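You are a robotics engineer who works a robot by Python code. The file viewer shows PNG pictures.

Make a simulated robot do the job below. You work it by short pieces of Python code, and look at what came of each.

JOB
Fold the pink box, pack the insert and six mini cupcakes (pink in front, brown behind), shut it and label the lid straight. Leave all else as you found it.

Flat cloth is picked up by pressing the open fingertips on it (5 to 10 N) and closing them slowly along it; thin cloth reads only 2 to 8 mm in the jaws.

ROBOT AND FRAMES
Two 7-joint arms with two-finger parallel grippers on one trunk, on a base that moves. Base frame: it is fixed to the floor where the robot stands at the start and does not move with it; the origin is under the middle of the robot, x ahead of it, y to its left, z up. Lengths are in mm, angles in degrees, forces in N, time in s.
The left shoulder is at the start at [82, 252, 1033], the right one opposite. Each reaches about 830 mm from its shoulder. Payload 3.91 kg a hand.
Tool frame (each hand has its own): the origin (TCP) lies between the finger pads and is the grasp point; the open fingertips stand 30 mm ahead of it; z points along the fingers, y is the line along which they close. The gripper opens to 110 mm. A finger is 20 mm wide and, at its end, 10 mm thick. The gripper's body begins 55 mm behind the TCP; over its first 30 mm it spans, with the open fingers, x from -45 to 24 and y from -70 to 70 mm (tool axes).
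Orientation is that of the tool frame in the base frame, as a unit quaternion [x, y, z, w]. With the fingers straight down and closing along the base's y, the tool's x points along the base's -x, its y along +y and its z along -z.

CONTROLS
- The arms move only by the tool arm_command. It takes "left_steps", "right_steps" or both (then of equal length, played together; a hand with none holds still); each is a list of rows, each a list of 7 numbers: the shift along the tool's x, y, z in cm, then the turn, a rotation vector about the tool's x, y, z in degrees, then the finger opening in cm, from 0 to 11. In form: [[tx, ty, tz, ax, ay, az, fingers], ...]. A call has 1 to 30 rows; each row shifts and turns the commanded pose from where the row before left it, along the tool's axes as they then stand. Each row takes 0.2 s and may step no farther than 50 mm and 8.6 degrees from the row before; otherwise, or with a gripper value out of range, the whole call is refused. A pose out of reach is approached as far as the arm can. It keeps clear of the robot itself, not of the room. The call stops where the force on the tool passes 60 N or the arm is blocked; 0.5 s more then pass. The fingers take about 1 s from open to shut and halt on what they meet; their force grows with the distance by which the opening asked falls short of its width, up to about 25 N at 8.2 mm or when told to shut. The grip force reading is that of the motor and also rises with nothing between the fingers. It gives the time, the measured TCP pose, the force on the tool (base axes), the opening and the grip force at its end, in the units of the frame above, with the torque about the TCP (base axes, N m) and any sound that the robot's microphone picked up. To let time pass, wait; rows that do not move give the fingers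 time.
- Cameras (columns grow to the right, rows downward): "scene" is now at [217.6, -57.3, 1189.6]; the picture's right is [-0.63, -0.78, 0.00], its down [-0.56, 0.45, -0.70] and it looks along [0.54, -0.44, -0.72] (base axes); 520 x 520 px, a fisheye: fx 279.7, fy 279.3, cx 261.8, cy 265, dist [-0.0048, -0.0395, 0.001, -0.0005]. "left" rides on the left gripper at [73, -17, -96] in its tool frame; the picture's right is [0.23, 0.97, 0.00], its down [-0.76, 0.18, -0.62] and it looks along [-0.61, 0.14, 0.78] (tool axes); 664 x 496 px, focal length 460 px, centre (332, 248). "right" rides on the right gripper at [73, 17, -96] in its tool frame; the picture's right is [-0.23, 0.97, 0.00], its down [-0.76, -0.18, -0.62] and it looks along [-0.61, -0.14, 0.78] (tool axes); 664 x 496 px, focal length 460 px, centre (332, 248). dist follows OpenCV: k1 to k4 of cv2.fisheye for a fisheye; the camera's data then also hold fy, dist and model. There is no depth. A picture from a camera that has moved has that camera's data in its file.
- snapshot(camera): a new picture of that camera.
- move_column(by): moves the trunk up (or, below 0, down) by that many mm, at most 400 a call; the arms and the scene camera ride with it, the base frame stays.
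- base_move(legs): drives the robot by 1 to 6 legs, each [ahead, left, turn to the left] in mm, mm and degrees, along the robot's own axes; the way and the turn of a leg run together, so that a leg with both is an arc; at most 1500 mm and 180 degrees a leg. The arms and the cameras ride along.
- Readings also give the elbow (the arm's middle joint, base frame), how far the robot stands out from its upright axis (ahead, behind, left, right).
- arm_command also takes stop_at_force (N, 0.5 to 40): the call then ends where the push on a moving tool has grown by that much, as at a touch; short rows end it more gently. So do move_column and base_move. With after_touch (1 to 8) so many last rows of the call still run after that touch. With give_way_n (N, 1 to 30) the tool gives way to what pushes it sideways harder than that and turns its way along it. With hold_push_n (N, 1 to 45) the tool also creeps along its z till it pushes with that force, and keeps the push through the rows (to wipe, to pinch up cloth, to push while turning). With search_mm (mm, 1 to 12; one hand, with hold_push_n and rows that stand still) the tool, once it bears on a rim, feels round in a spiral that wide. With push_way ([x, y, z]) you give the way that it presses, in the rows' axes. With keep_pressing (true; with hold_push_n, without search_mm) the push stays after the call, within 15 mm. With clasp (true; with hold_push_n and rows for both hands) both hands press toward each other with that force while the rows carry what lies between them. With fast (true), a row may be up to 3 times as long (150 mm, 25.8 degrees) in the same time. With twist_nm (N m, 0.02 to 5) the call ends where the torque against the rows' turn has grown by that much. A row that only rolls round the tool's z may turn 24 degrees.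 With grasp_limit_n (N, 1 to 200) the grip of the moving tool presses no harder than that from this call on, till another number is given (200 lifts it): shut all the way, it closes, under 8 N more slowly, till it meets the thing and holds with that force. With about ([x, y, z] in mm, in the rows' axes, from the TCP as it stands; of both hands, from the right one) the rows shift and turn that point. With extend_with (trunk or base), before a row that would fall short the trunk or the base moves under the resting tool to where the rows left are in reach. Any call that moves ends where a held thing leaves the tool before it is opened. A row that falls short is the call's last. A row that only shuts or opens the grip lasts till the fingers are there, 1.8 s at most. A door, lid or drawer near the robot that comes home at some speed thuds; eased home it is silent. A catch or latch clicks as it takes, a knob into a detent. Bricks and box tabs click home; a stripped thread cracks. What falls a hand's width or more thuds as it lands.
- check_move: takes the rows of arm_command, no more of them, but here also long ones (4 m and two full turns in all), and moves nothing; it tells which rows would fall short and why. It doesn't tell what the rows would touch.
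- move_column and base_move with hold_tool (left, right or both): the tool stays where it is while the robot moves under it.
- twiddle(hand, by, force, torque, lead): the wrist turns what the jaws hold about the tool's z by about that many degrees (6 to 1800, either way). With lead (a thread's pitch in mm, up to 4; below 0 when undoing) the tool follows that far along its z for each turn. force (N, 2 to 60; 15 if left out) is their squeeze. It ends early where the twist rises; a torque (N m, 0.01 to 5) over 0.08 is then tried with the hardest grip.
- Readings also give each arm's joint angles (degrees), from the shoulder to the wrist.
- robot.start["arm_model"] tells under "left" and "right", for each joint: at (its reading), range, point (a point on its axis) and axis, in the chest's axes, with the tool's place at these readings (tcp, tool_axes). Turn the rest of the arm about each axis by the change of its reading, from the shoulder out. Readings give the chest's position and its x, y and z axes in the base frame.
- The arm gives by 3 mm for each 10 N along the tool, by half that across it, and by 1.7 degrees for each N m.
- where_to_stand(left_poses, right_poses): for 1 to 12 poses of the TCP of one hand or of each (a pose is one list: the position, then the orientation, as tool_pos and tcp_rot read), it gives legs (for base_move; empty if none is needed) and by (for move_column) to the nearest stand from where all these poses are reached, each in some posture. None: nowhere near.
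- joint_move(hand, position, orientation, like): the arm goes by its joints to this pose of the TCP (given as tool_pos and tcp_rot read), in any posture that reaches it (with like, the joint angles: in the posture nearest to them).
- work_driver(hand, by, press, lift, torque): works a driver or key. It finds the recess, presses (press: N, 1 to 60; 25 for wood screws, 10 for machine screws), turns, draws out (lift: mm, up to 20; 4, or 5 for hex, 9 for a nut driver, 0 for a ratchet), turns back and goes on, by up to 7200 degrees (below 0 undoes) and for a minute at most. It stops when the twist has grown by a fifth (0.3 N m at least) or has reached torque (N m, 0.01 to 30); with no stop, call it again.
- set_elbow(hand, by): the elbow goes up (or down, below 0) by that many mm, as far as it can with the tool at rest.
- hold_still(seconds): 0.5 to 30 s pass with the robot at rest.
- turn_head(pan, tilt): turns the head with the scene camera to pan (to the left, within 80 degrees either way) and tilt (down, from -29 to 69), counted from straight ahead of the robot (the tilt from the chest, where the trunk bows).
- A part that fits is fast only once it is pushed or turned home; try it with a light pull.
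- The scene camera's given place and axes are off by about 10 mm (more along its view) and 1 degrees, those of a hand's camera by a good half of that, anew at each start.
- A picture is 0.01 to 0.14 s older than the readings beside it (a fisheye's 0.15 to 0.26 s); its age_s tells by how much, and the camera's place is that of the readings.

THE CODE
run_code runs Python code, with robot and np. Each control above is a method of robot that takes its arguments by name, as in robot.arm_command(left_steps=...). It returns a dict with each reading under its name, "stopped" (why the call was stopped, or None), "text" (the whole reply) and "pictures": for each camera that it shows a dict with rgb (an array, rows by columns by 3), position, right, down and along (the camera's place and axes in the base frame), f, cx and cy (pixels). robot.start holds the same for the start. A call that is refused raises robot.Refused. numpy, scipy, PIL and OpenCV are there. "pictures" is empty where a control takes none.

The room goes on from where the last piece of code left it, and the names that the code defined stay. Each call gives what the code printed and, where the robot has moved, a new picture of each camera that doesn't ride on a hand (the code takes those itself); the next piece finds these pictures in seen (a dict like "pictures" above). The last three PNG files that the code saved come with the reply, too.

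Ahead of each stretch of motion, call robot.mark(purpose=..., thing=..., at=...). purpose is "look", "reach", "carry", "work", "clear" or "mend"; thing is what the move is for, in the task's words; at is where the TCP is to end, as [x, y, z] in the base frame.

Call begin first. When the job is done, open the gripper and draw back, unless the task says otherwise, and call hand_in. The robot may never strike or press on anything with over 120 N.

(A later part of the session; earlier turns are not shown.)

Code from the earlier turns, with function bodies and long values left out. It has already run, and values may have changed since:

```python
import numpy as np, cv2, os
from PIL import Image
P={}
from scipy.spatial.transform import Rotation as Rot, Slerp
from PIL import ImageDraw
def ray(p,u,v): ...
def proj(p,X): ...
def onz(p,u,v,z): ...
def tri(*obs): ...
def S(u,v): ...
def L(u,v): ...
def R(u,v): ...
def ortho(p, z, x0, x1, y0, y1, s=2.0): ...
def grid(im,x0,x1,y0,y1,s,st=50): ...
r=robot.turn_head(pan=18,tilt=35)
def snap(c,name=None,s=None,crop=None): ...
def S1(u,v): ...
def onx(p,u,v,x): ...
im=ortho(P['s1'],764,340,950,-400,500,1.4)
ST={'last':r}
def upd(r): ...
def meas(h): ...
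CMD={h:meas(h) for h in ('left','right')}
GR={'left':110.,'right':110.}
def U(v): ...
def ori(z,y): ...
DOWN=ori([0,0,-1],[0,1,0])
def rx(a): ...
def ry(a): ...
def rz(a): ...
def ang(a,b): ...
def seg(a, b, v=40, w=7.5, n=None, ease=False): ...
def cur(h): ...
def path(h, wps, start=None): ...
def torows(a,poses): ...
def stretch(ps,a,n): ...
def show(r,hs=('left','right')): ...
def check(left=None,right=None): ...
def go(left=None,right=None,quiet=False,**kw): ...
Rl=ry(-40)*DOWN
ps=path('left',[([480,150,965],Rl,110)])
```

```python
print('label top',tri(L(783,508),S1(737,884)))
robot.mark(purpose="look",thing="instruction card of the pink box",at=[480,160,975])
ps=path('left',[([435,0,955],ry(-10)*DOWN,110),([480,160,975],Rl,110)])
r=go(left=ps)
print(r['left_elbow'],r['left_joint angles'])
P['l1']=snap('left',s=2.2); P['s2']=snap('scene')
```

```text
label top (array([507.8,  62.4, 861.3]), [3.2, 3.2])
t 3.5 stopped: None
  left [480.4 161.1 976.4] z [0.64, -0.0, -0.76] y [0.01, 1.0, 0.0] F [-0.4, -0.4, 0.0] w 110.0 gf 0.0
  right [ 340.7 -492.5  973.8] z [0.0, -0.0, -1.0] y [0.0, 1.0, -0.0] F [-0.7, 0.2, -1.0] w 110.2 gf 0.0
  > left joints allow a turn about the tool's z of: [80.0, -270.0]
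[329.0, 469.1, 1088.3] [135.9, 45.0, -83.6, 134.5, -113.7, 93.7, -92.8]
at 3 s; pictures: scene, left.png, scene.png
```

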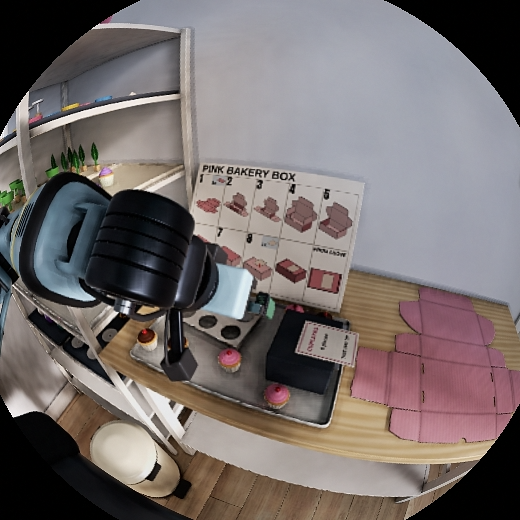

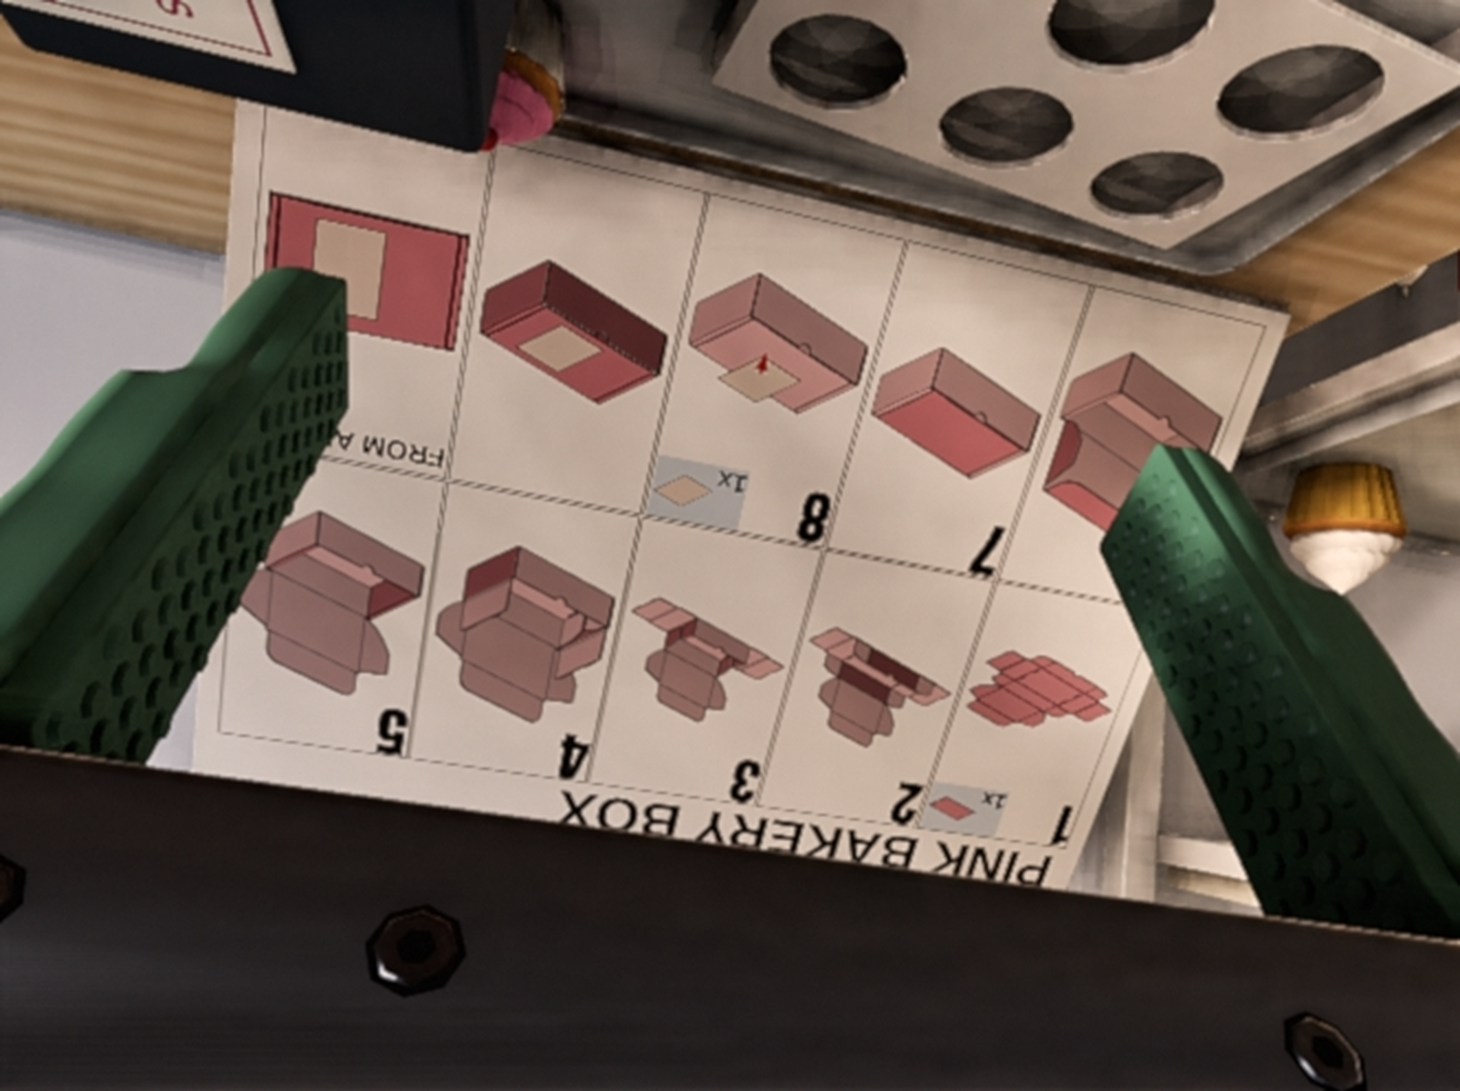

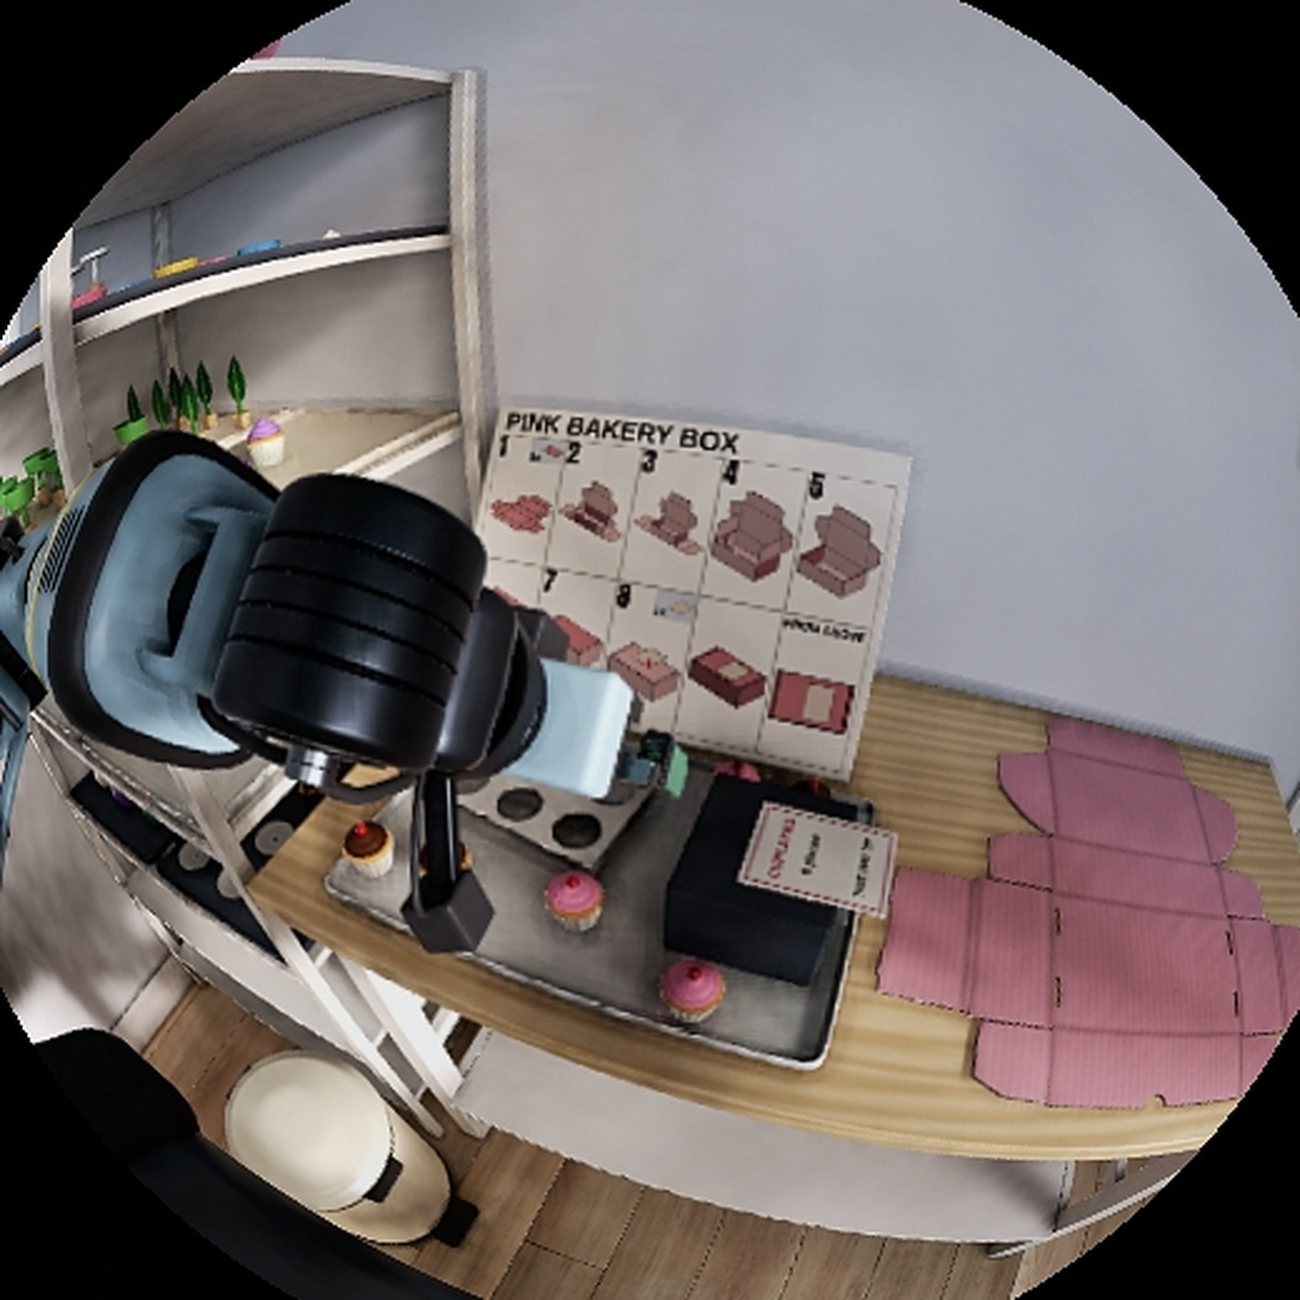

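```python
im=P['l1']['rgb']
src=np.float32([[1070,848],[218,733],[497,145],[1265,325]])/2.2
# grid corners: (0,0) top-left, (5,0) top-right, (4,2) bottom, (0,2) bottom-left
cw,ch=290,400
dst=np.float32([[0,0],[5*cw,0],[4*cw,2*ch],[0,2*ch]])+20
Hm=cv2.getPerspectiveTransform(src.astype(np.float32),dst.astype(np.float32))
out=cv2.warpPerspective(im,Hm,(5*cw+40,2*ch+40),flags=cv2.INTER_CUBIC)
Image.fromarray(out).save('card.png')
Image.fromarray(out[400:840,850:1490]).resize((1280,880),Image.LANCZOS).save('card2.png')
Image.fromarray(P['s2']['rgb']).crop((260,230,360,320)).resize((1000,900),Image.BICUBIC).save('card3.png')
```

```text
at 3 s; pictures: card.png, card2.png, card3.png
```

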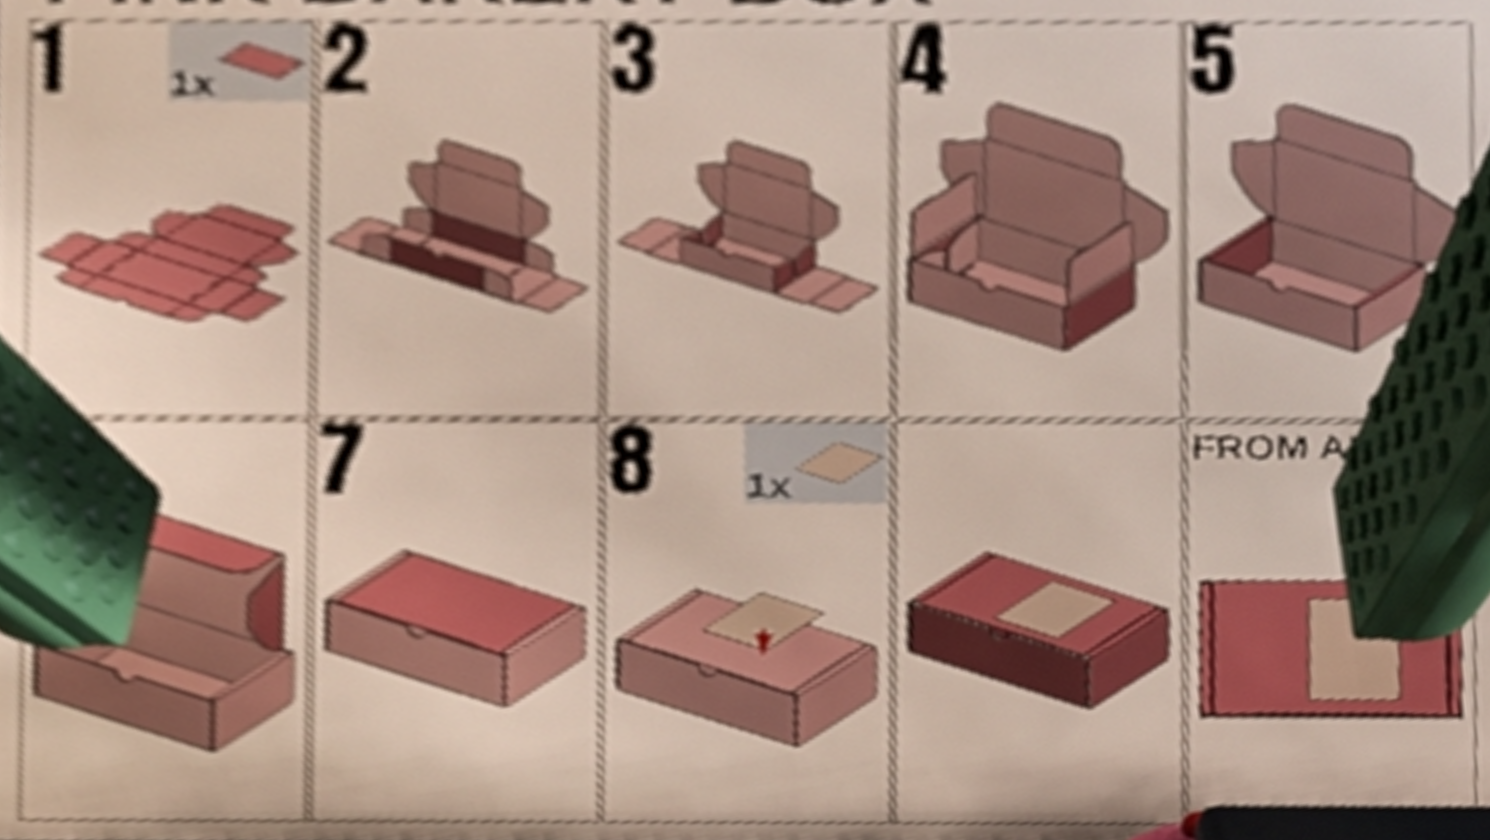

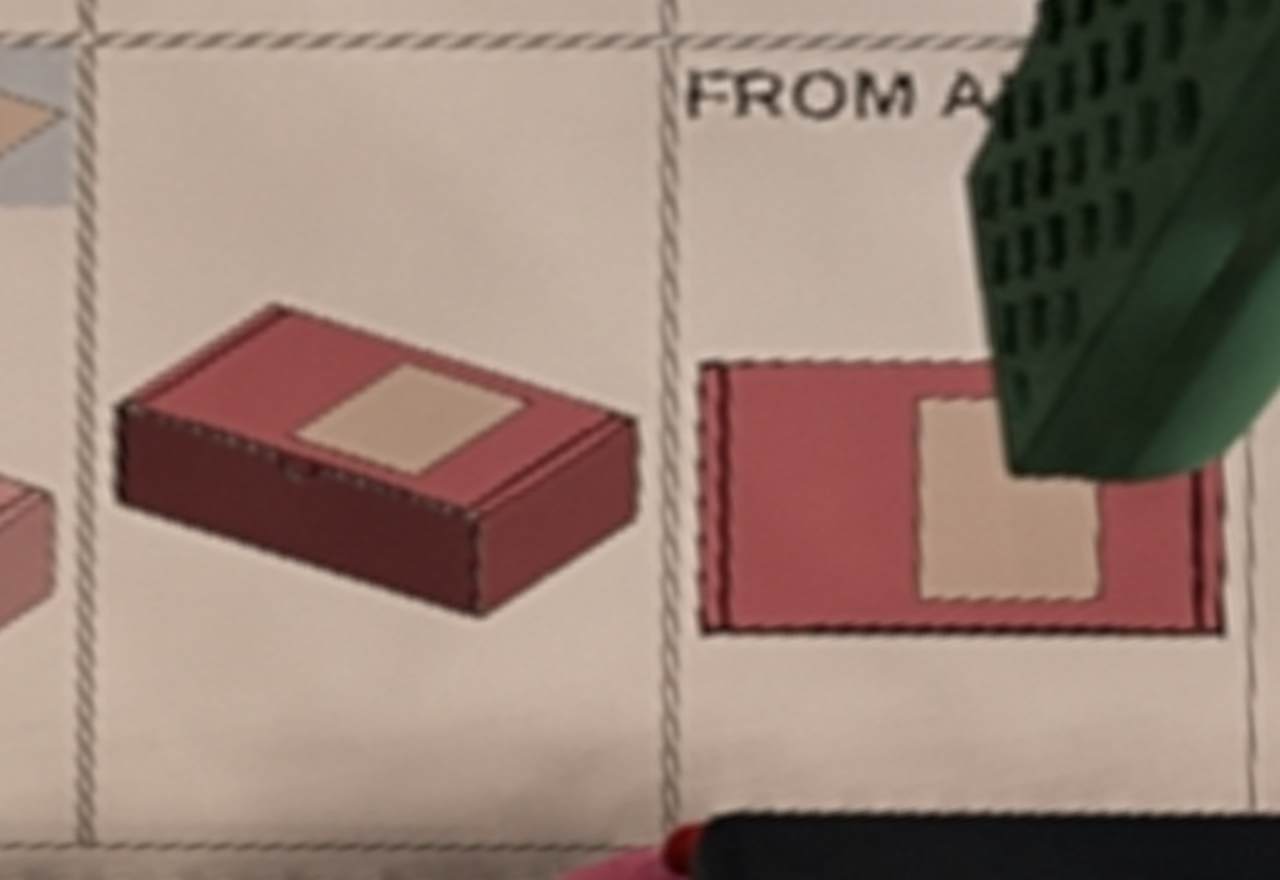

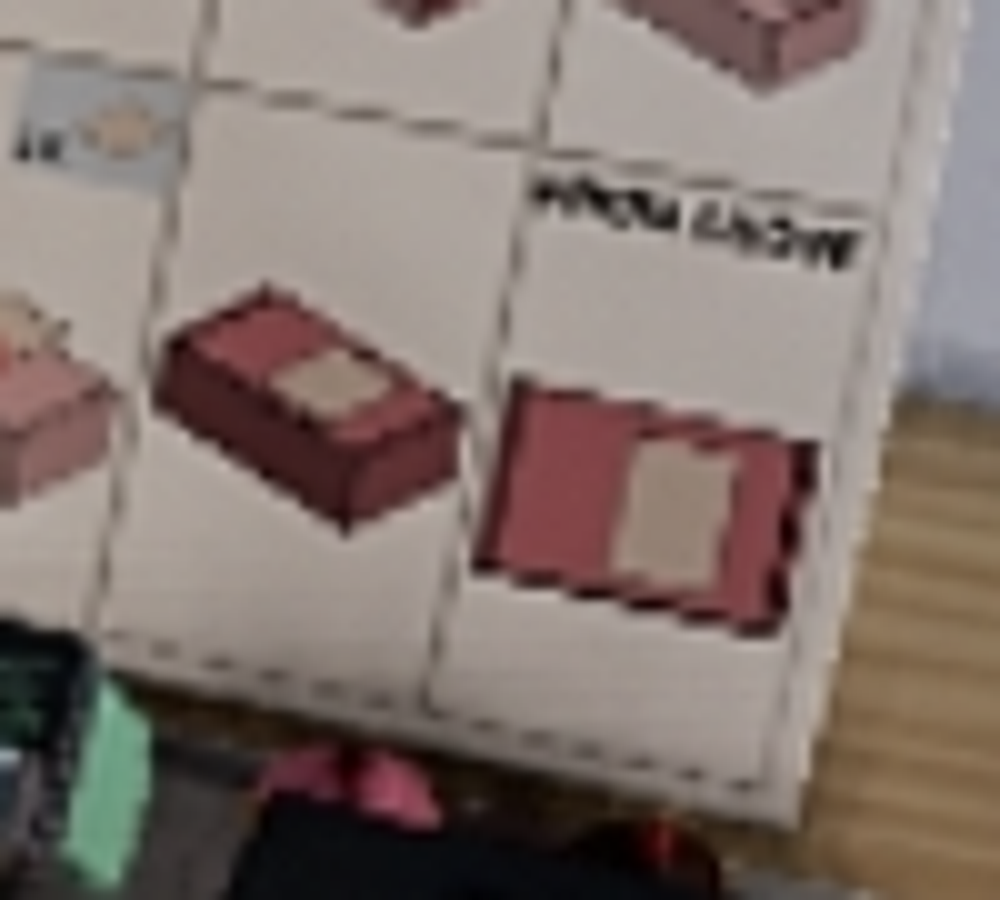

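```python
robot.mark(purpose="reach",thing="pink box blank",at=[480,-140,976])
r=upd(robot.base_move(legs=[[0,-300,-2]]))
print(r['text'])
r=upd(robot.turn_head(pan=0,tilt=50))
for h in CMD: CMD[h]=meas(h)
P['s3']=snap('scene'); P['l3']=snap('left'); P['r3']=snap('right')
```

```text
time: 6.5
left_tool_pos: [479.6, -161.6, 976.2]
left_tcp_rot: [0.022, 0.939, -0.005, 0.342]
left_wrist_force: [0.5, 0.3, 0.1]
left_ft_torque: [0.02, 0.03, 0.0]
left_gripper_width: 110.0
left_gripper_force: 0.1
left_joint angles: [136.0, 44.8, -83.6, 134.3, -113.7, 93.9, -92.7]
left_elbow: [343.5, 149.7, 1085.7]
right_tool_pos: [310.8, -808.3, 974.1]
right_tcp_rot: [0.022, 1.0, 0.0, 0.001]
right_wrist_force: [0.3, -1.0, 0.7]
right_ft_torque: [0.03, -0.01, 0.01]
right_gripper_width: 110.2
right_gripper_force: 0.1
right_joint angles: [-24.2, 84.1, 85.8, 119.2, 101.2, -115.2, 25.8]
right_elbow: [45.1, -888.3, 1029.4]
trunk travel left (down, up): [-293.0, 222.0]
robot x, y, heading: [-7.2, -298.9, -2.6]
stands out: [507.0, 317.0, 531.0, 651.0]
chest position: [58.0, -304.2, 1042.8]
chest axes: [[0.8284, -0.0354, -0.5591], [0.0433, 0.9991, 0.001], [0.5585, -0.025, 0.8291]]
head pan, tilt: [17.9, 35.0]
at 8 s; pictures: scene, scene.png, left.png, right.png
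```

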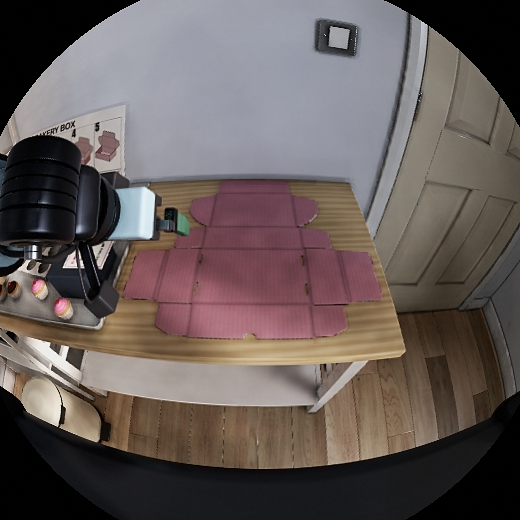

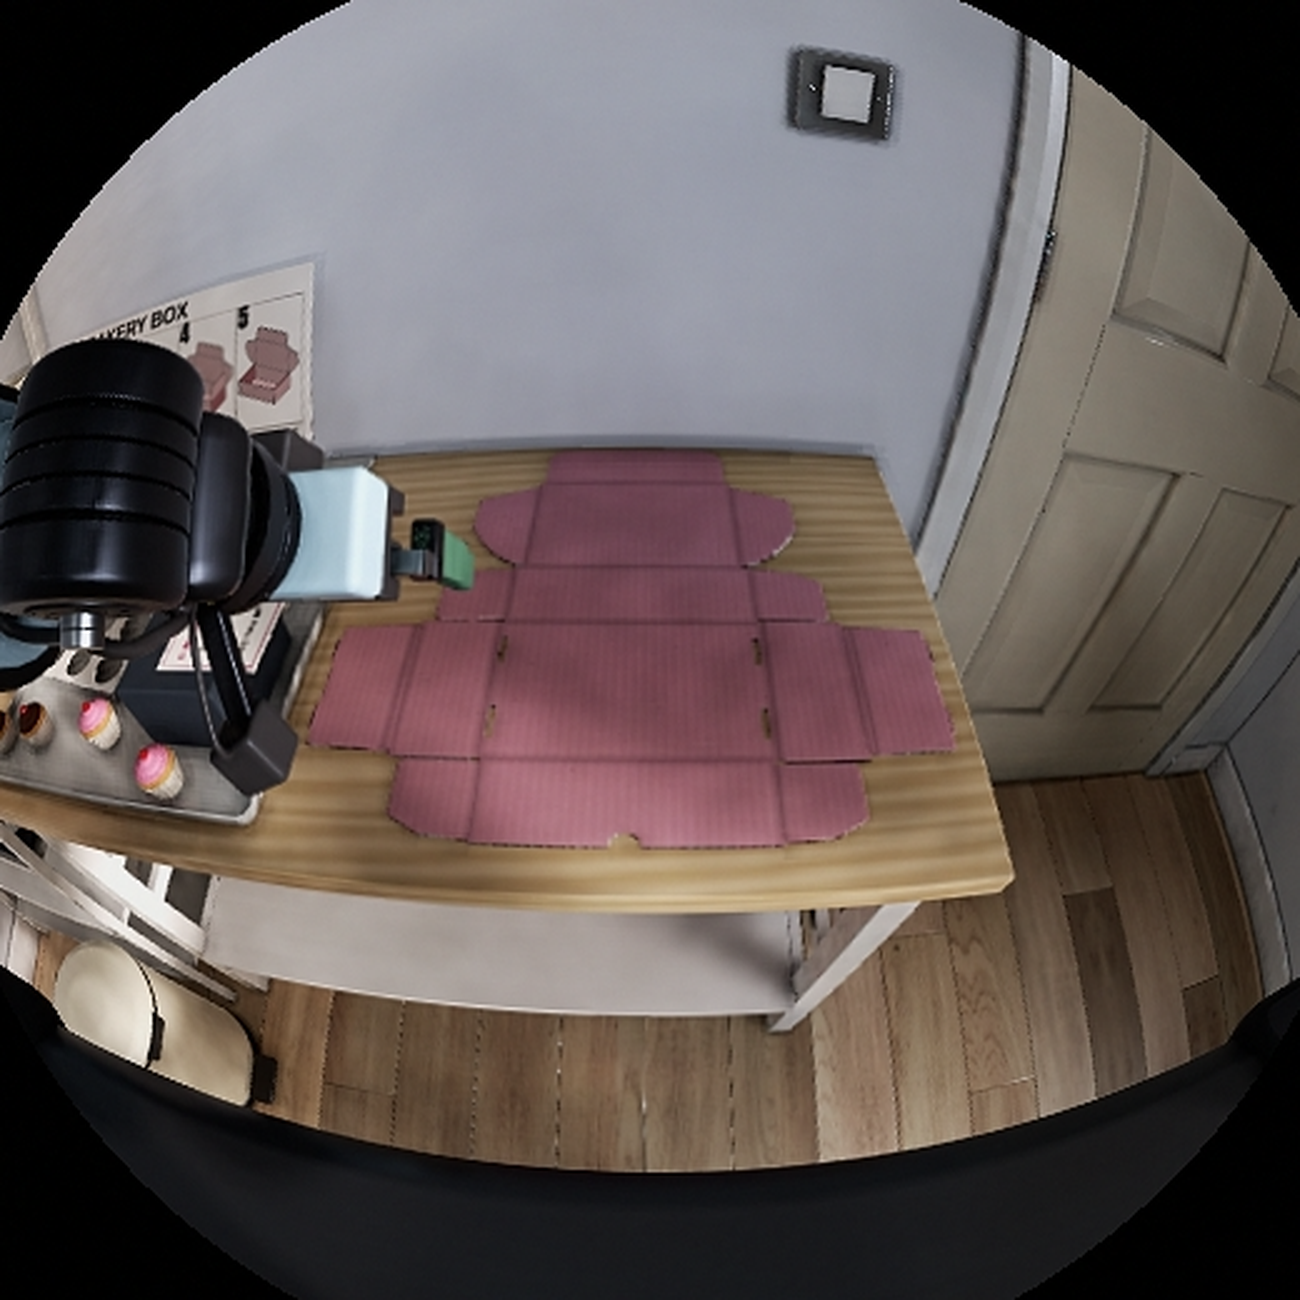

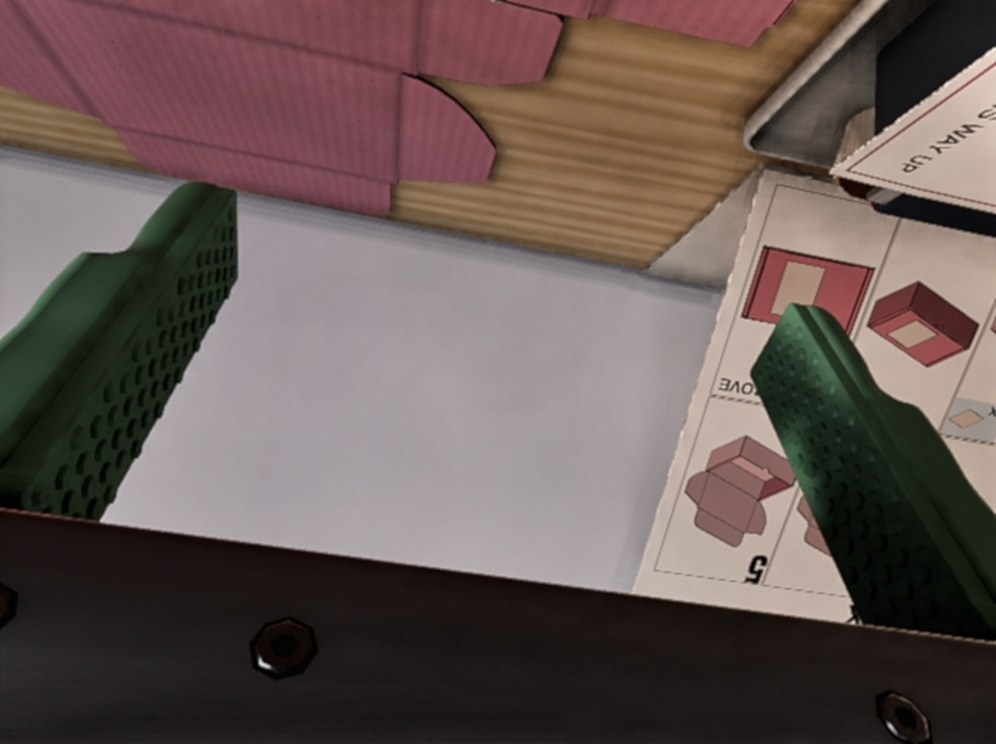

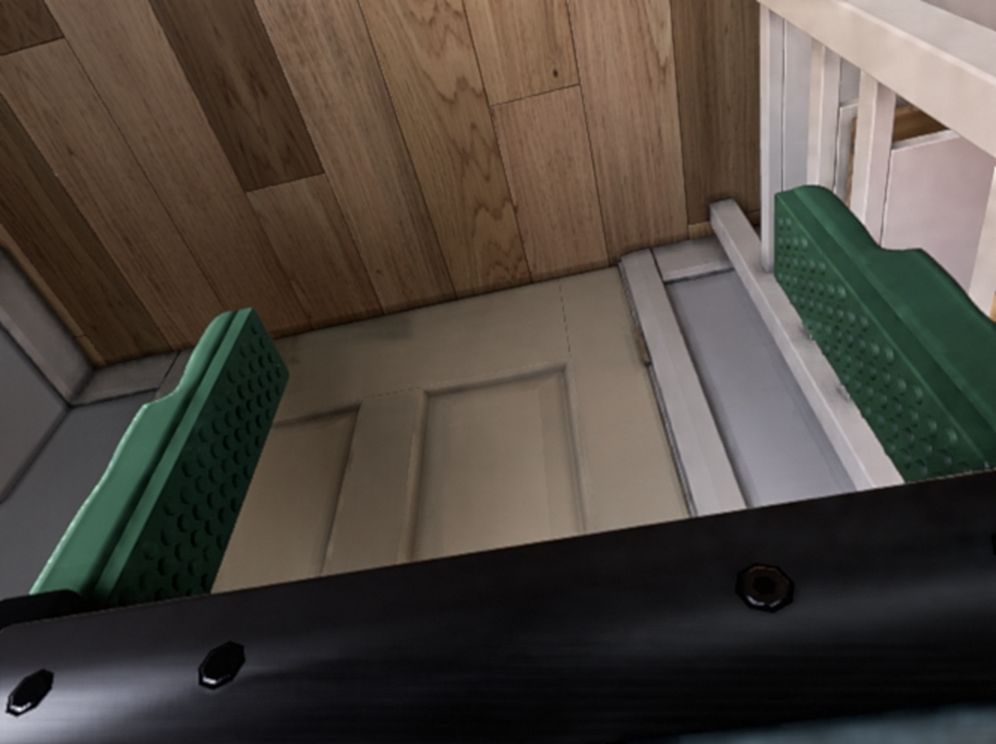

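```python
im=ortho(P['s3'],764,360,930,-620,20,2)
grid(im,360,930,-620,20,2).save('o_scene.png')
def pose7(p,Rr): return [float(x) for x in (*p,*Rr.as_quat())]
def wts(left=None,right=None):
    kw={}
    if left: kw['left_poses']=[pose7(*x) for x in left]
    if right: kw['right_poses']=[pose7(*x) for x in right]
    r=robot.where_to_stand(**kw); print(r['text'])
for z,y in [([0,1,-0.7],[1,0,0]),([0.5,0.8,-0.7],[-0.8,0.5,0]),([0.7,0.7,-0.7],[-1,1,0])]:
    Rr=ori(z,y)
    if Rr.as_matrix()[2,0]<0: Rr=Rr*rz(180)
    print(z,np.round(Rr.as_matrix()[:,0],2).tolist())
    wts(right=[(np.array([785,-450,785]),Rr)])
wts(right=[(np.array([700,-450,795]),DOWN)])
wts(right=[(np.array([760,-480,795]),DOWN)])
```

```text
[0, 1, -0.7] [0.0, 0.57, 0.82]
legs: [[225.0, 75.0, 0.0]]
by: -100.0
[0.5, 0.8, -0.7] [0.32, 0.51, 0.8]
legs: [[150.0, 0.0, 0.0]]
by: 0.0
[0.7, 0.7, -0.7] [0.41, 0.41, 0.82]
legs: [[75.0, 0.0, 0.0]]
by: -100.0
legs: [[150.0, 0.0, 0.0]]
by: 0.0
legs: [[225.0, 75.0, 0.0]]
by: 0.0
at 8 s; pictures: scene, o_scene.png
```

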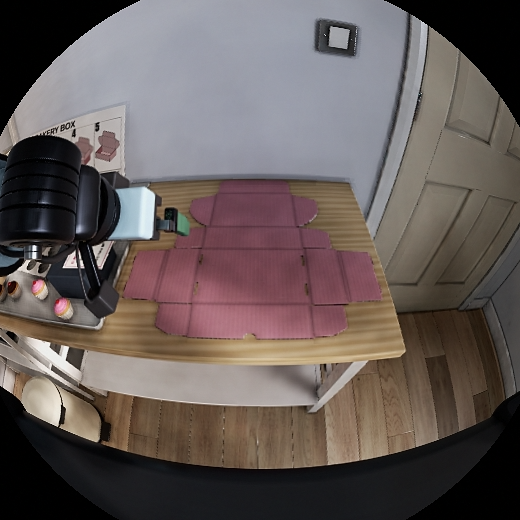

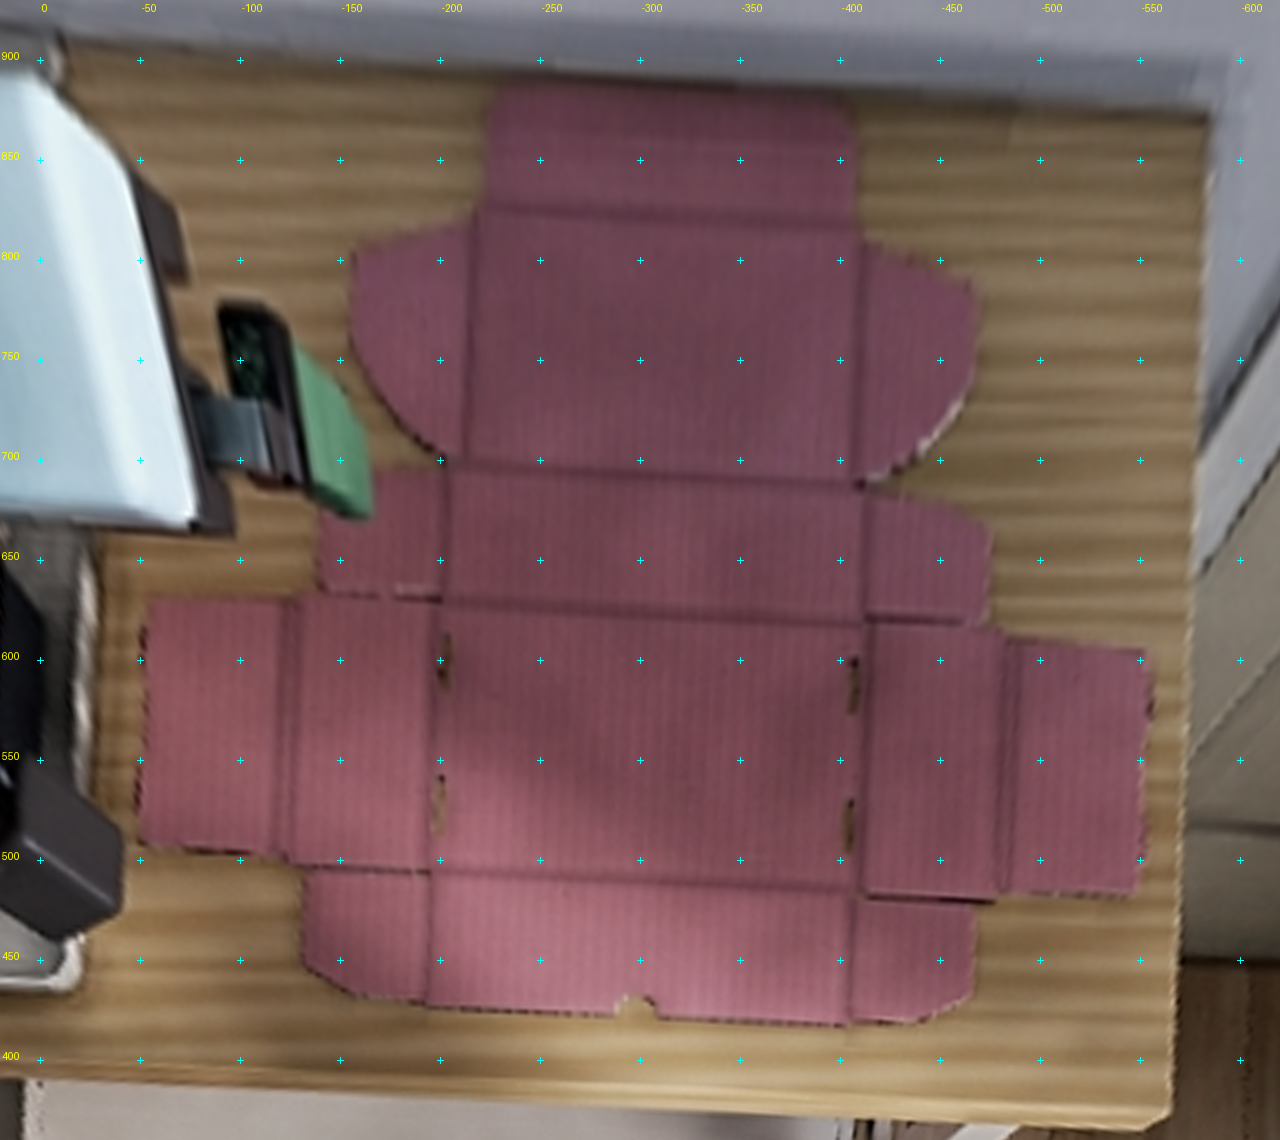

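```python
def zoom(p,box,s,name,step=20,gamma=1.0):
    a=p['rgb'].astype(float)/255
    im=Image.fromarray((a**gamma*255).astype(np.uint8)).crop(box); im=im.resize((int(im.width*s),int(im.height*s)),Image.BICUBIC)
    d=ImageDraw.Draw(im)
    for u in range(-(-box[0]//step)*step,box[2],step):
        x=(u-box[0]+.5)*s; d.line([x,0,x,8],fill=(0,255,255)); d.text((x+2,8),str(u),fill=(0,255,255))
    for v in range(-(-box[1]//step)*step,box[3],step):
        y=(v-box[1]+.5)*s; d.line([0,y,8,y],fill=(0,255,255)); d.text((10,y-5),str(v),fill=(0,255,255))
    im.save(name+'.png')
zoom(P['right'],(280,80,664,370),4,'a')
zoom(P['left'],(0,0,340,380),4,'b')
zoom(P['l3'],(0,0,560,200),3,'c',gamma=.8)
```

```text
at 8 s; pictures: a.png, b.png, c.png
```

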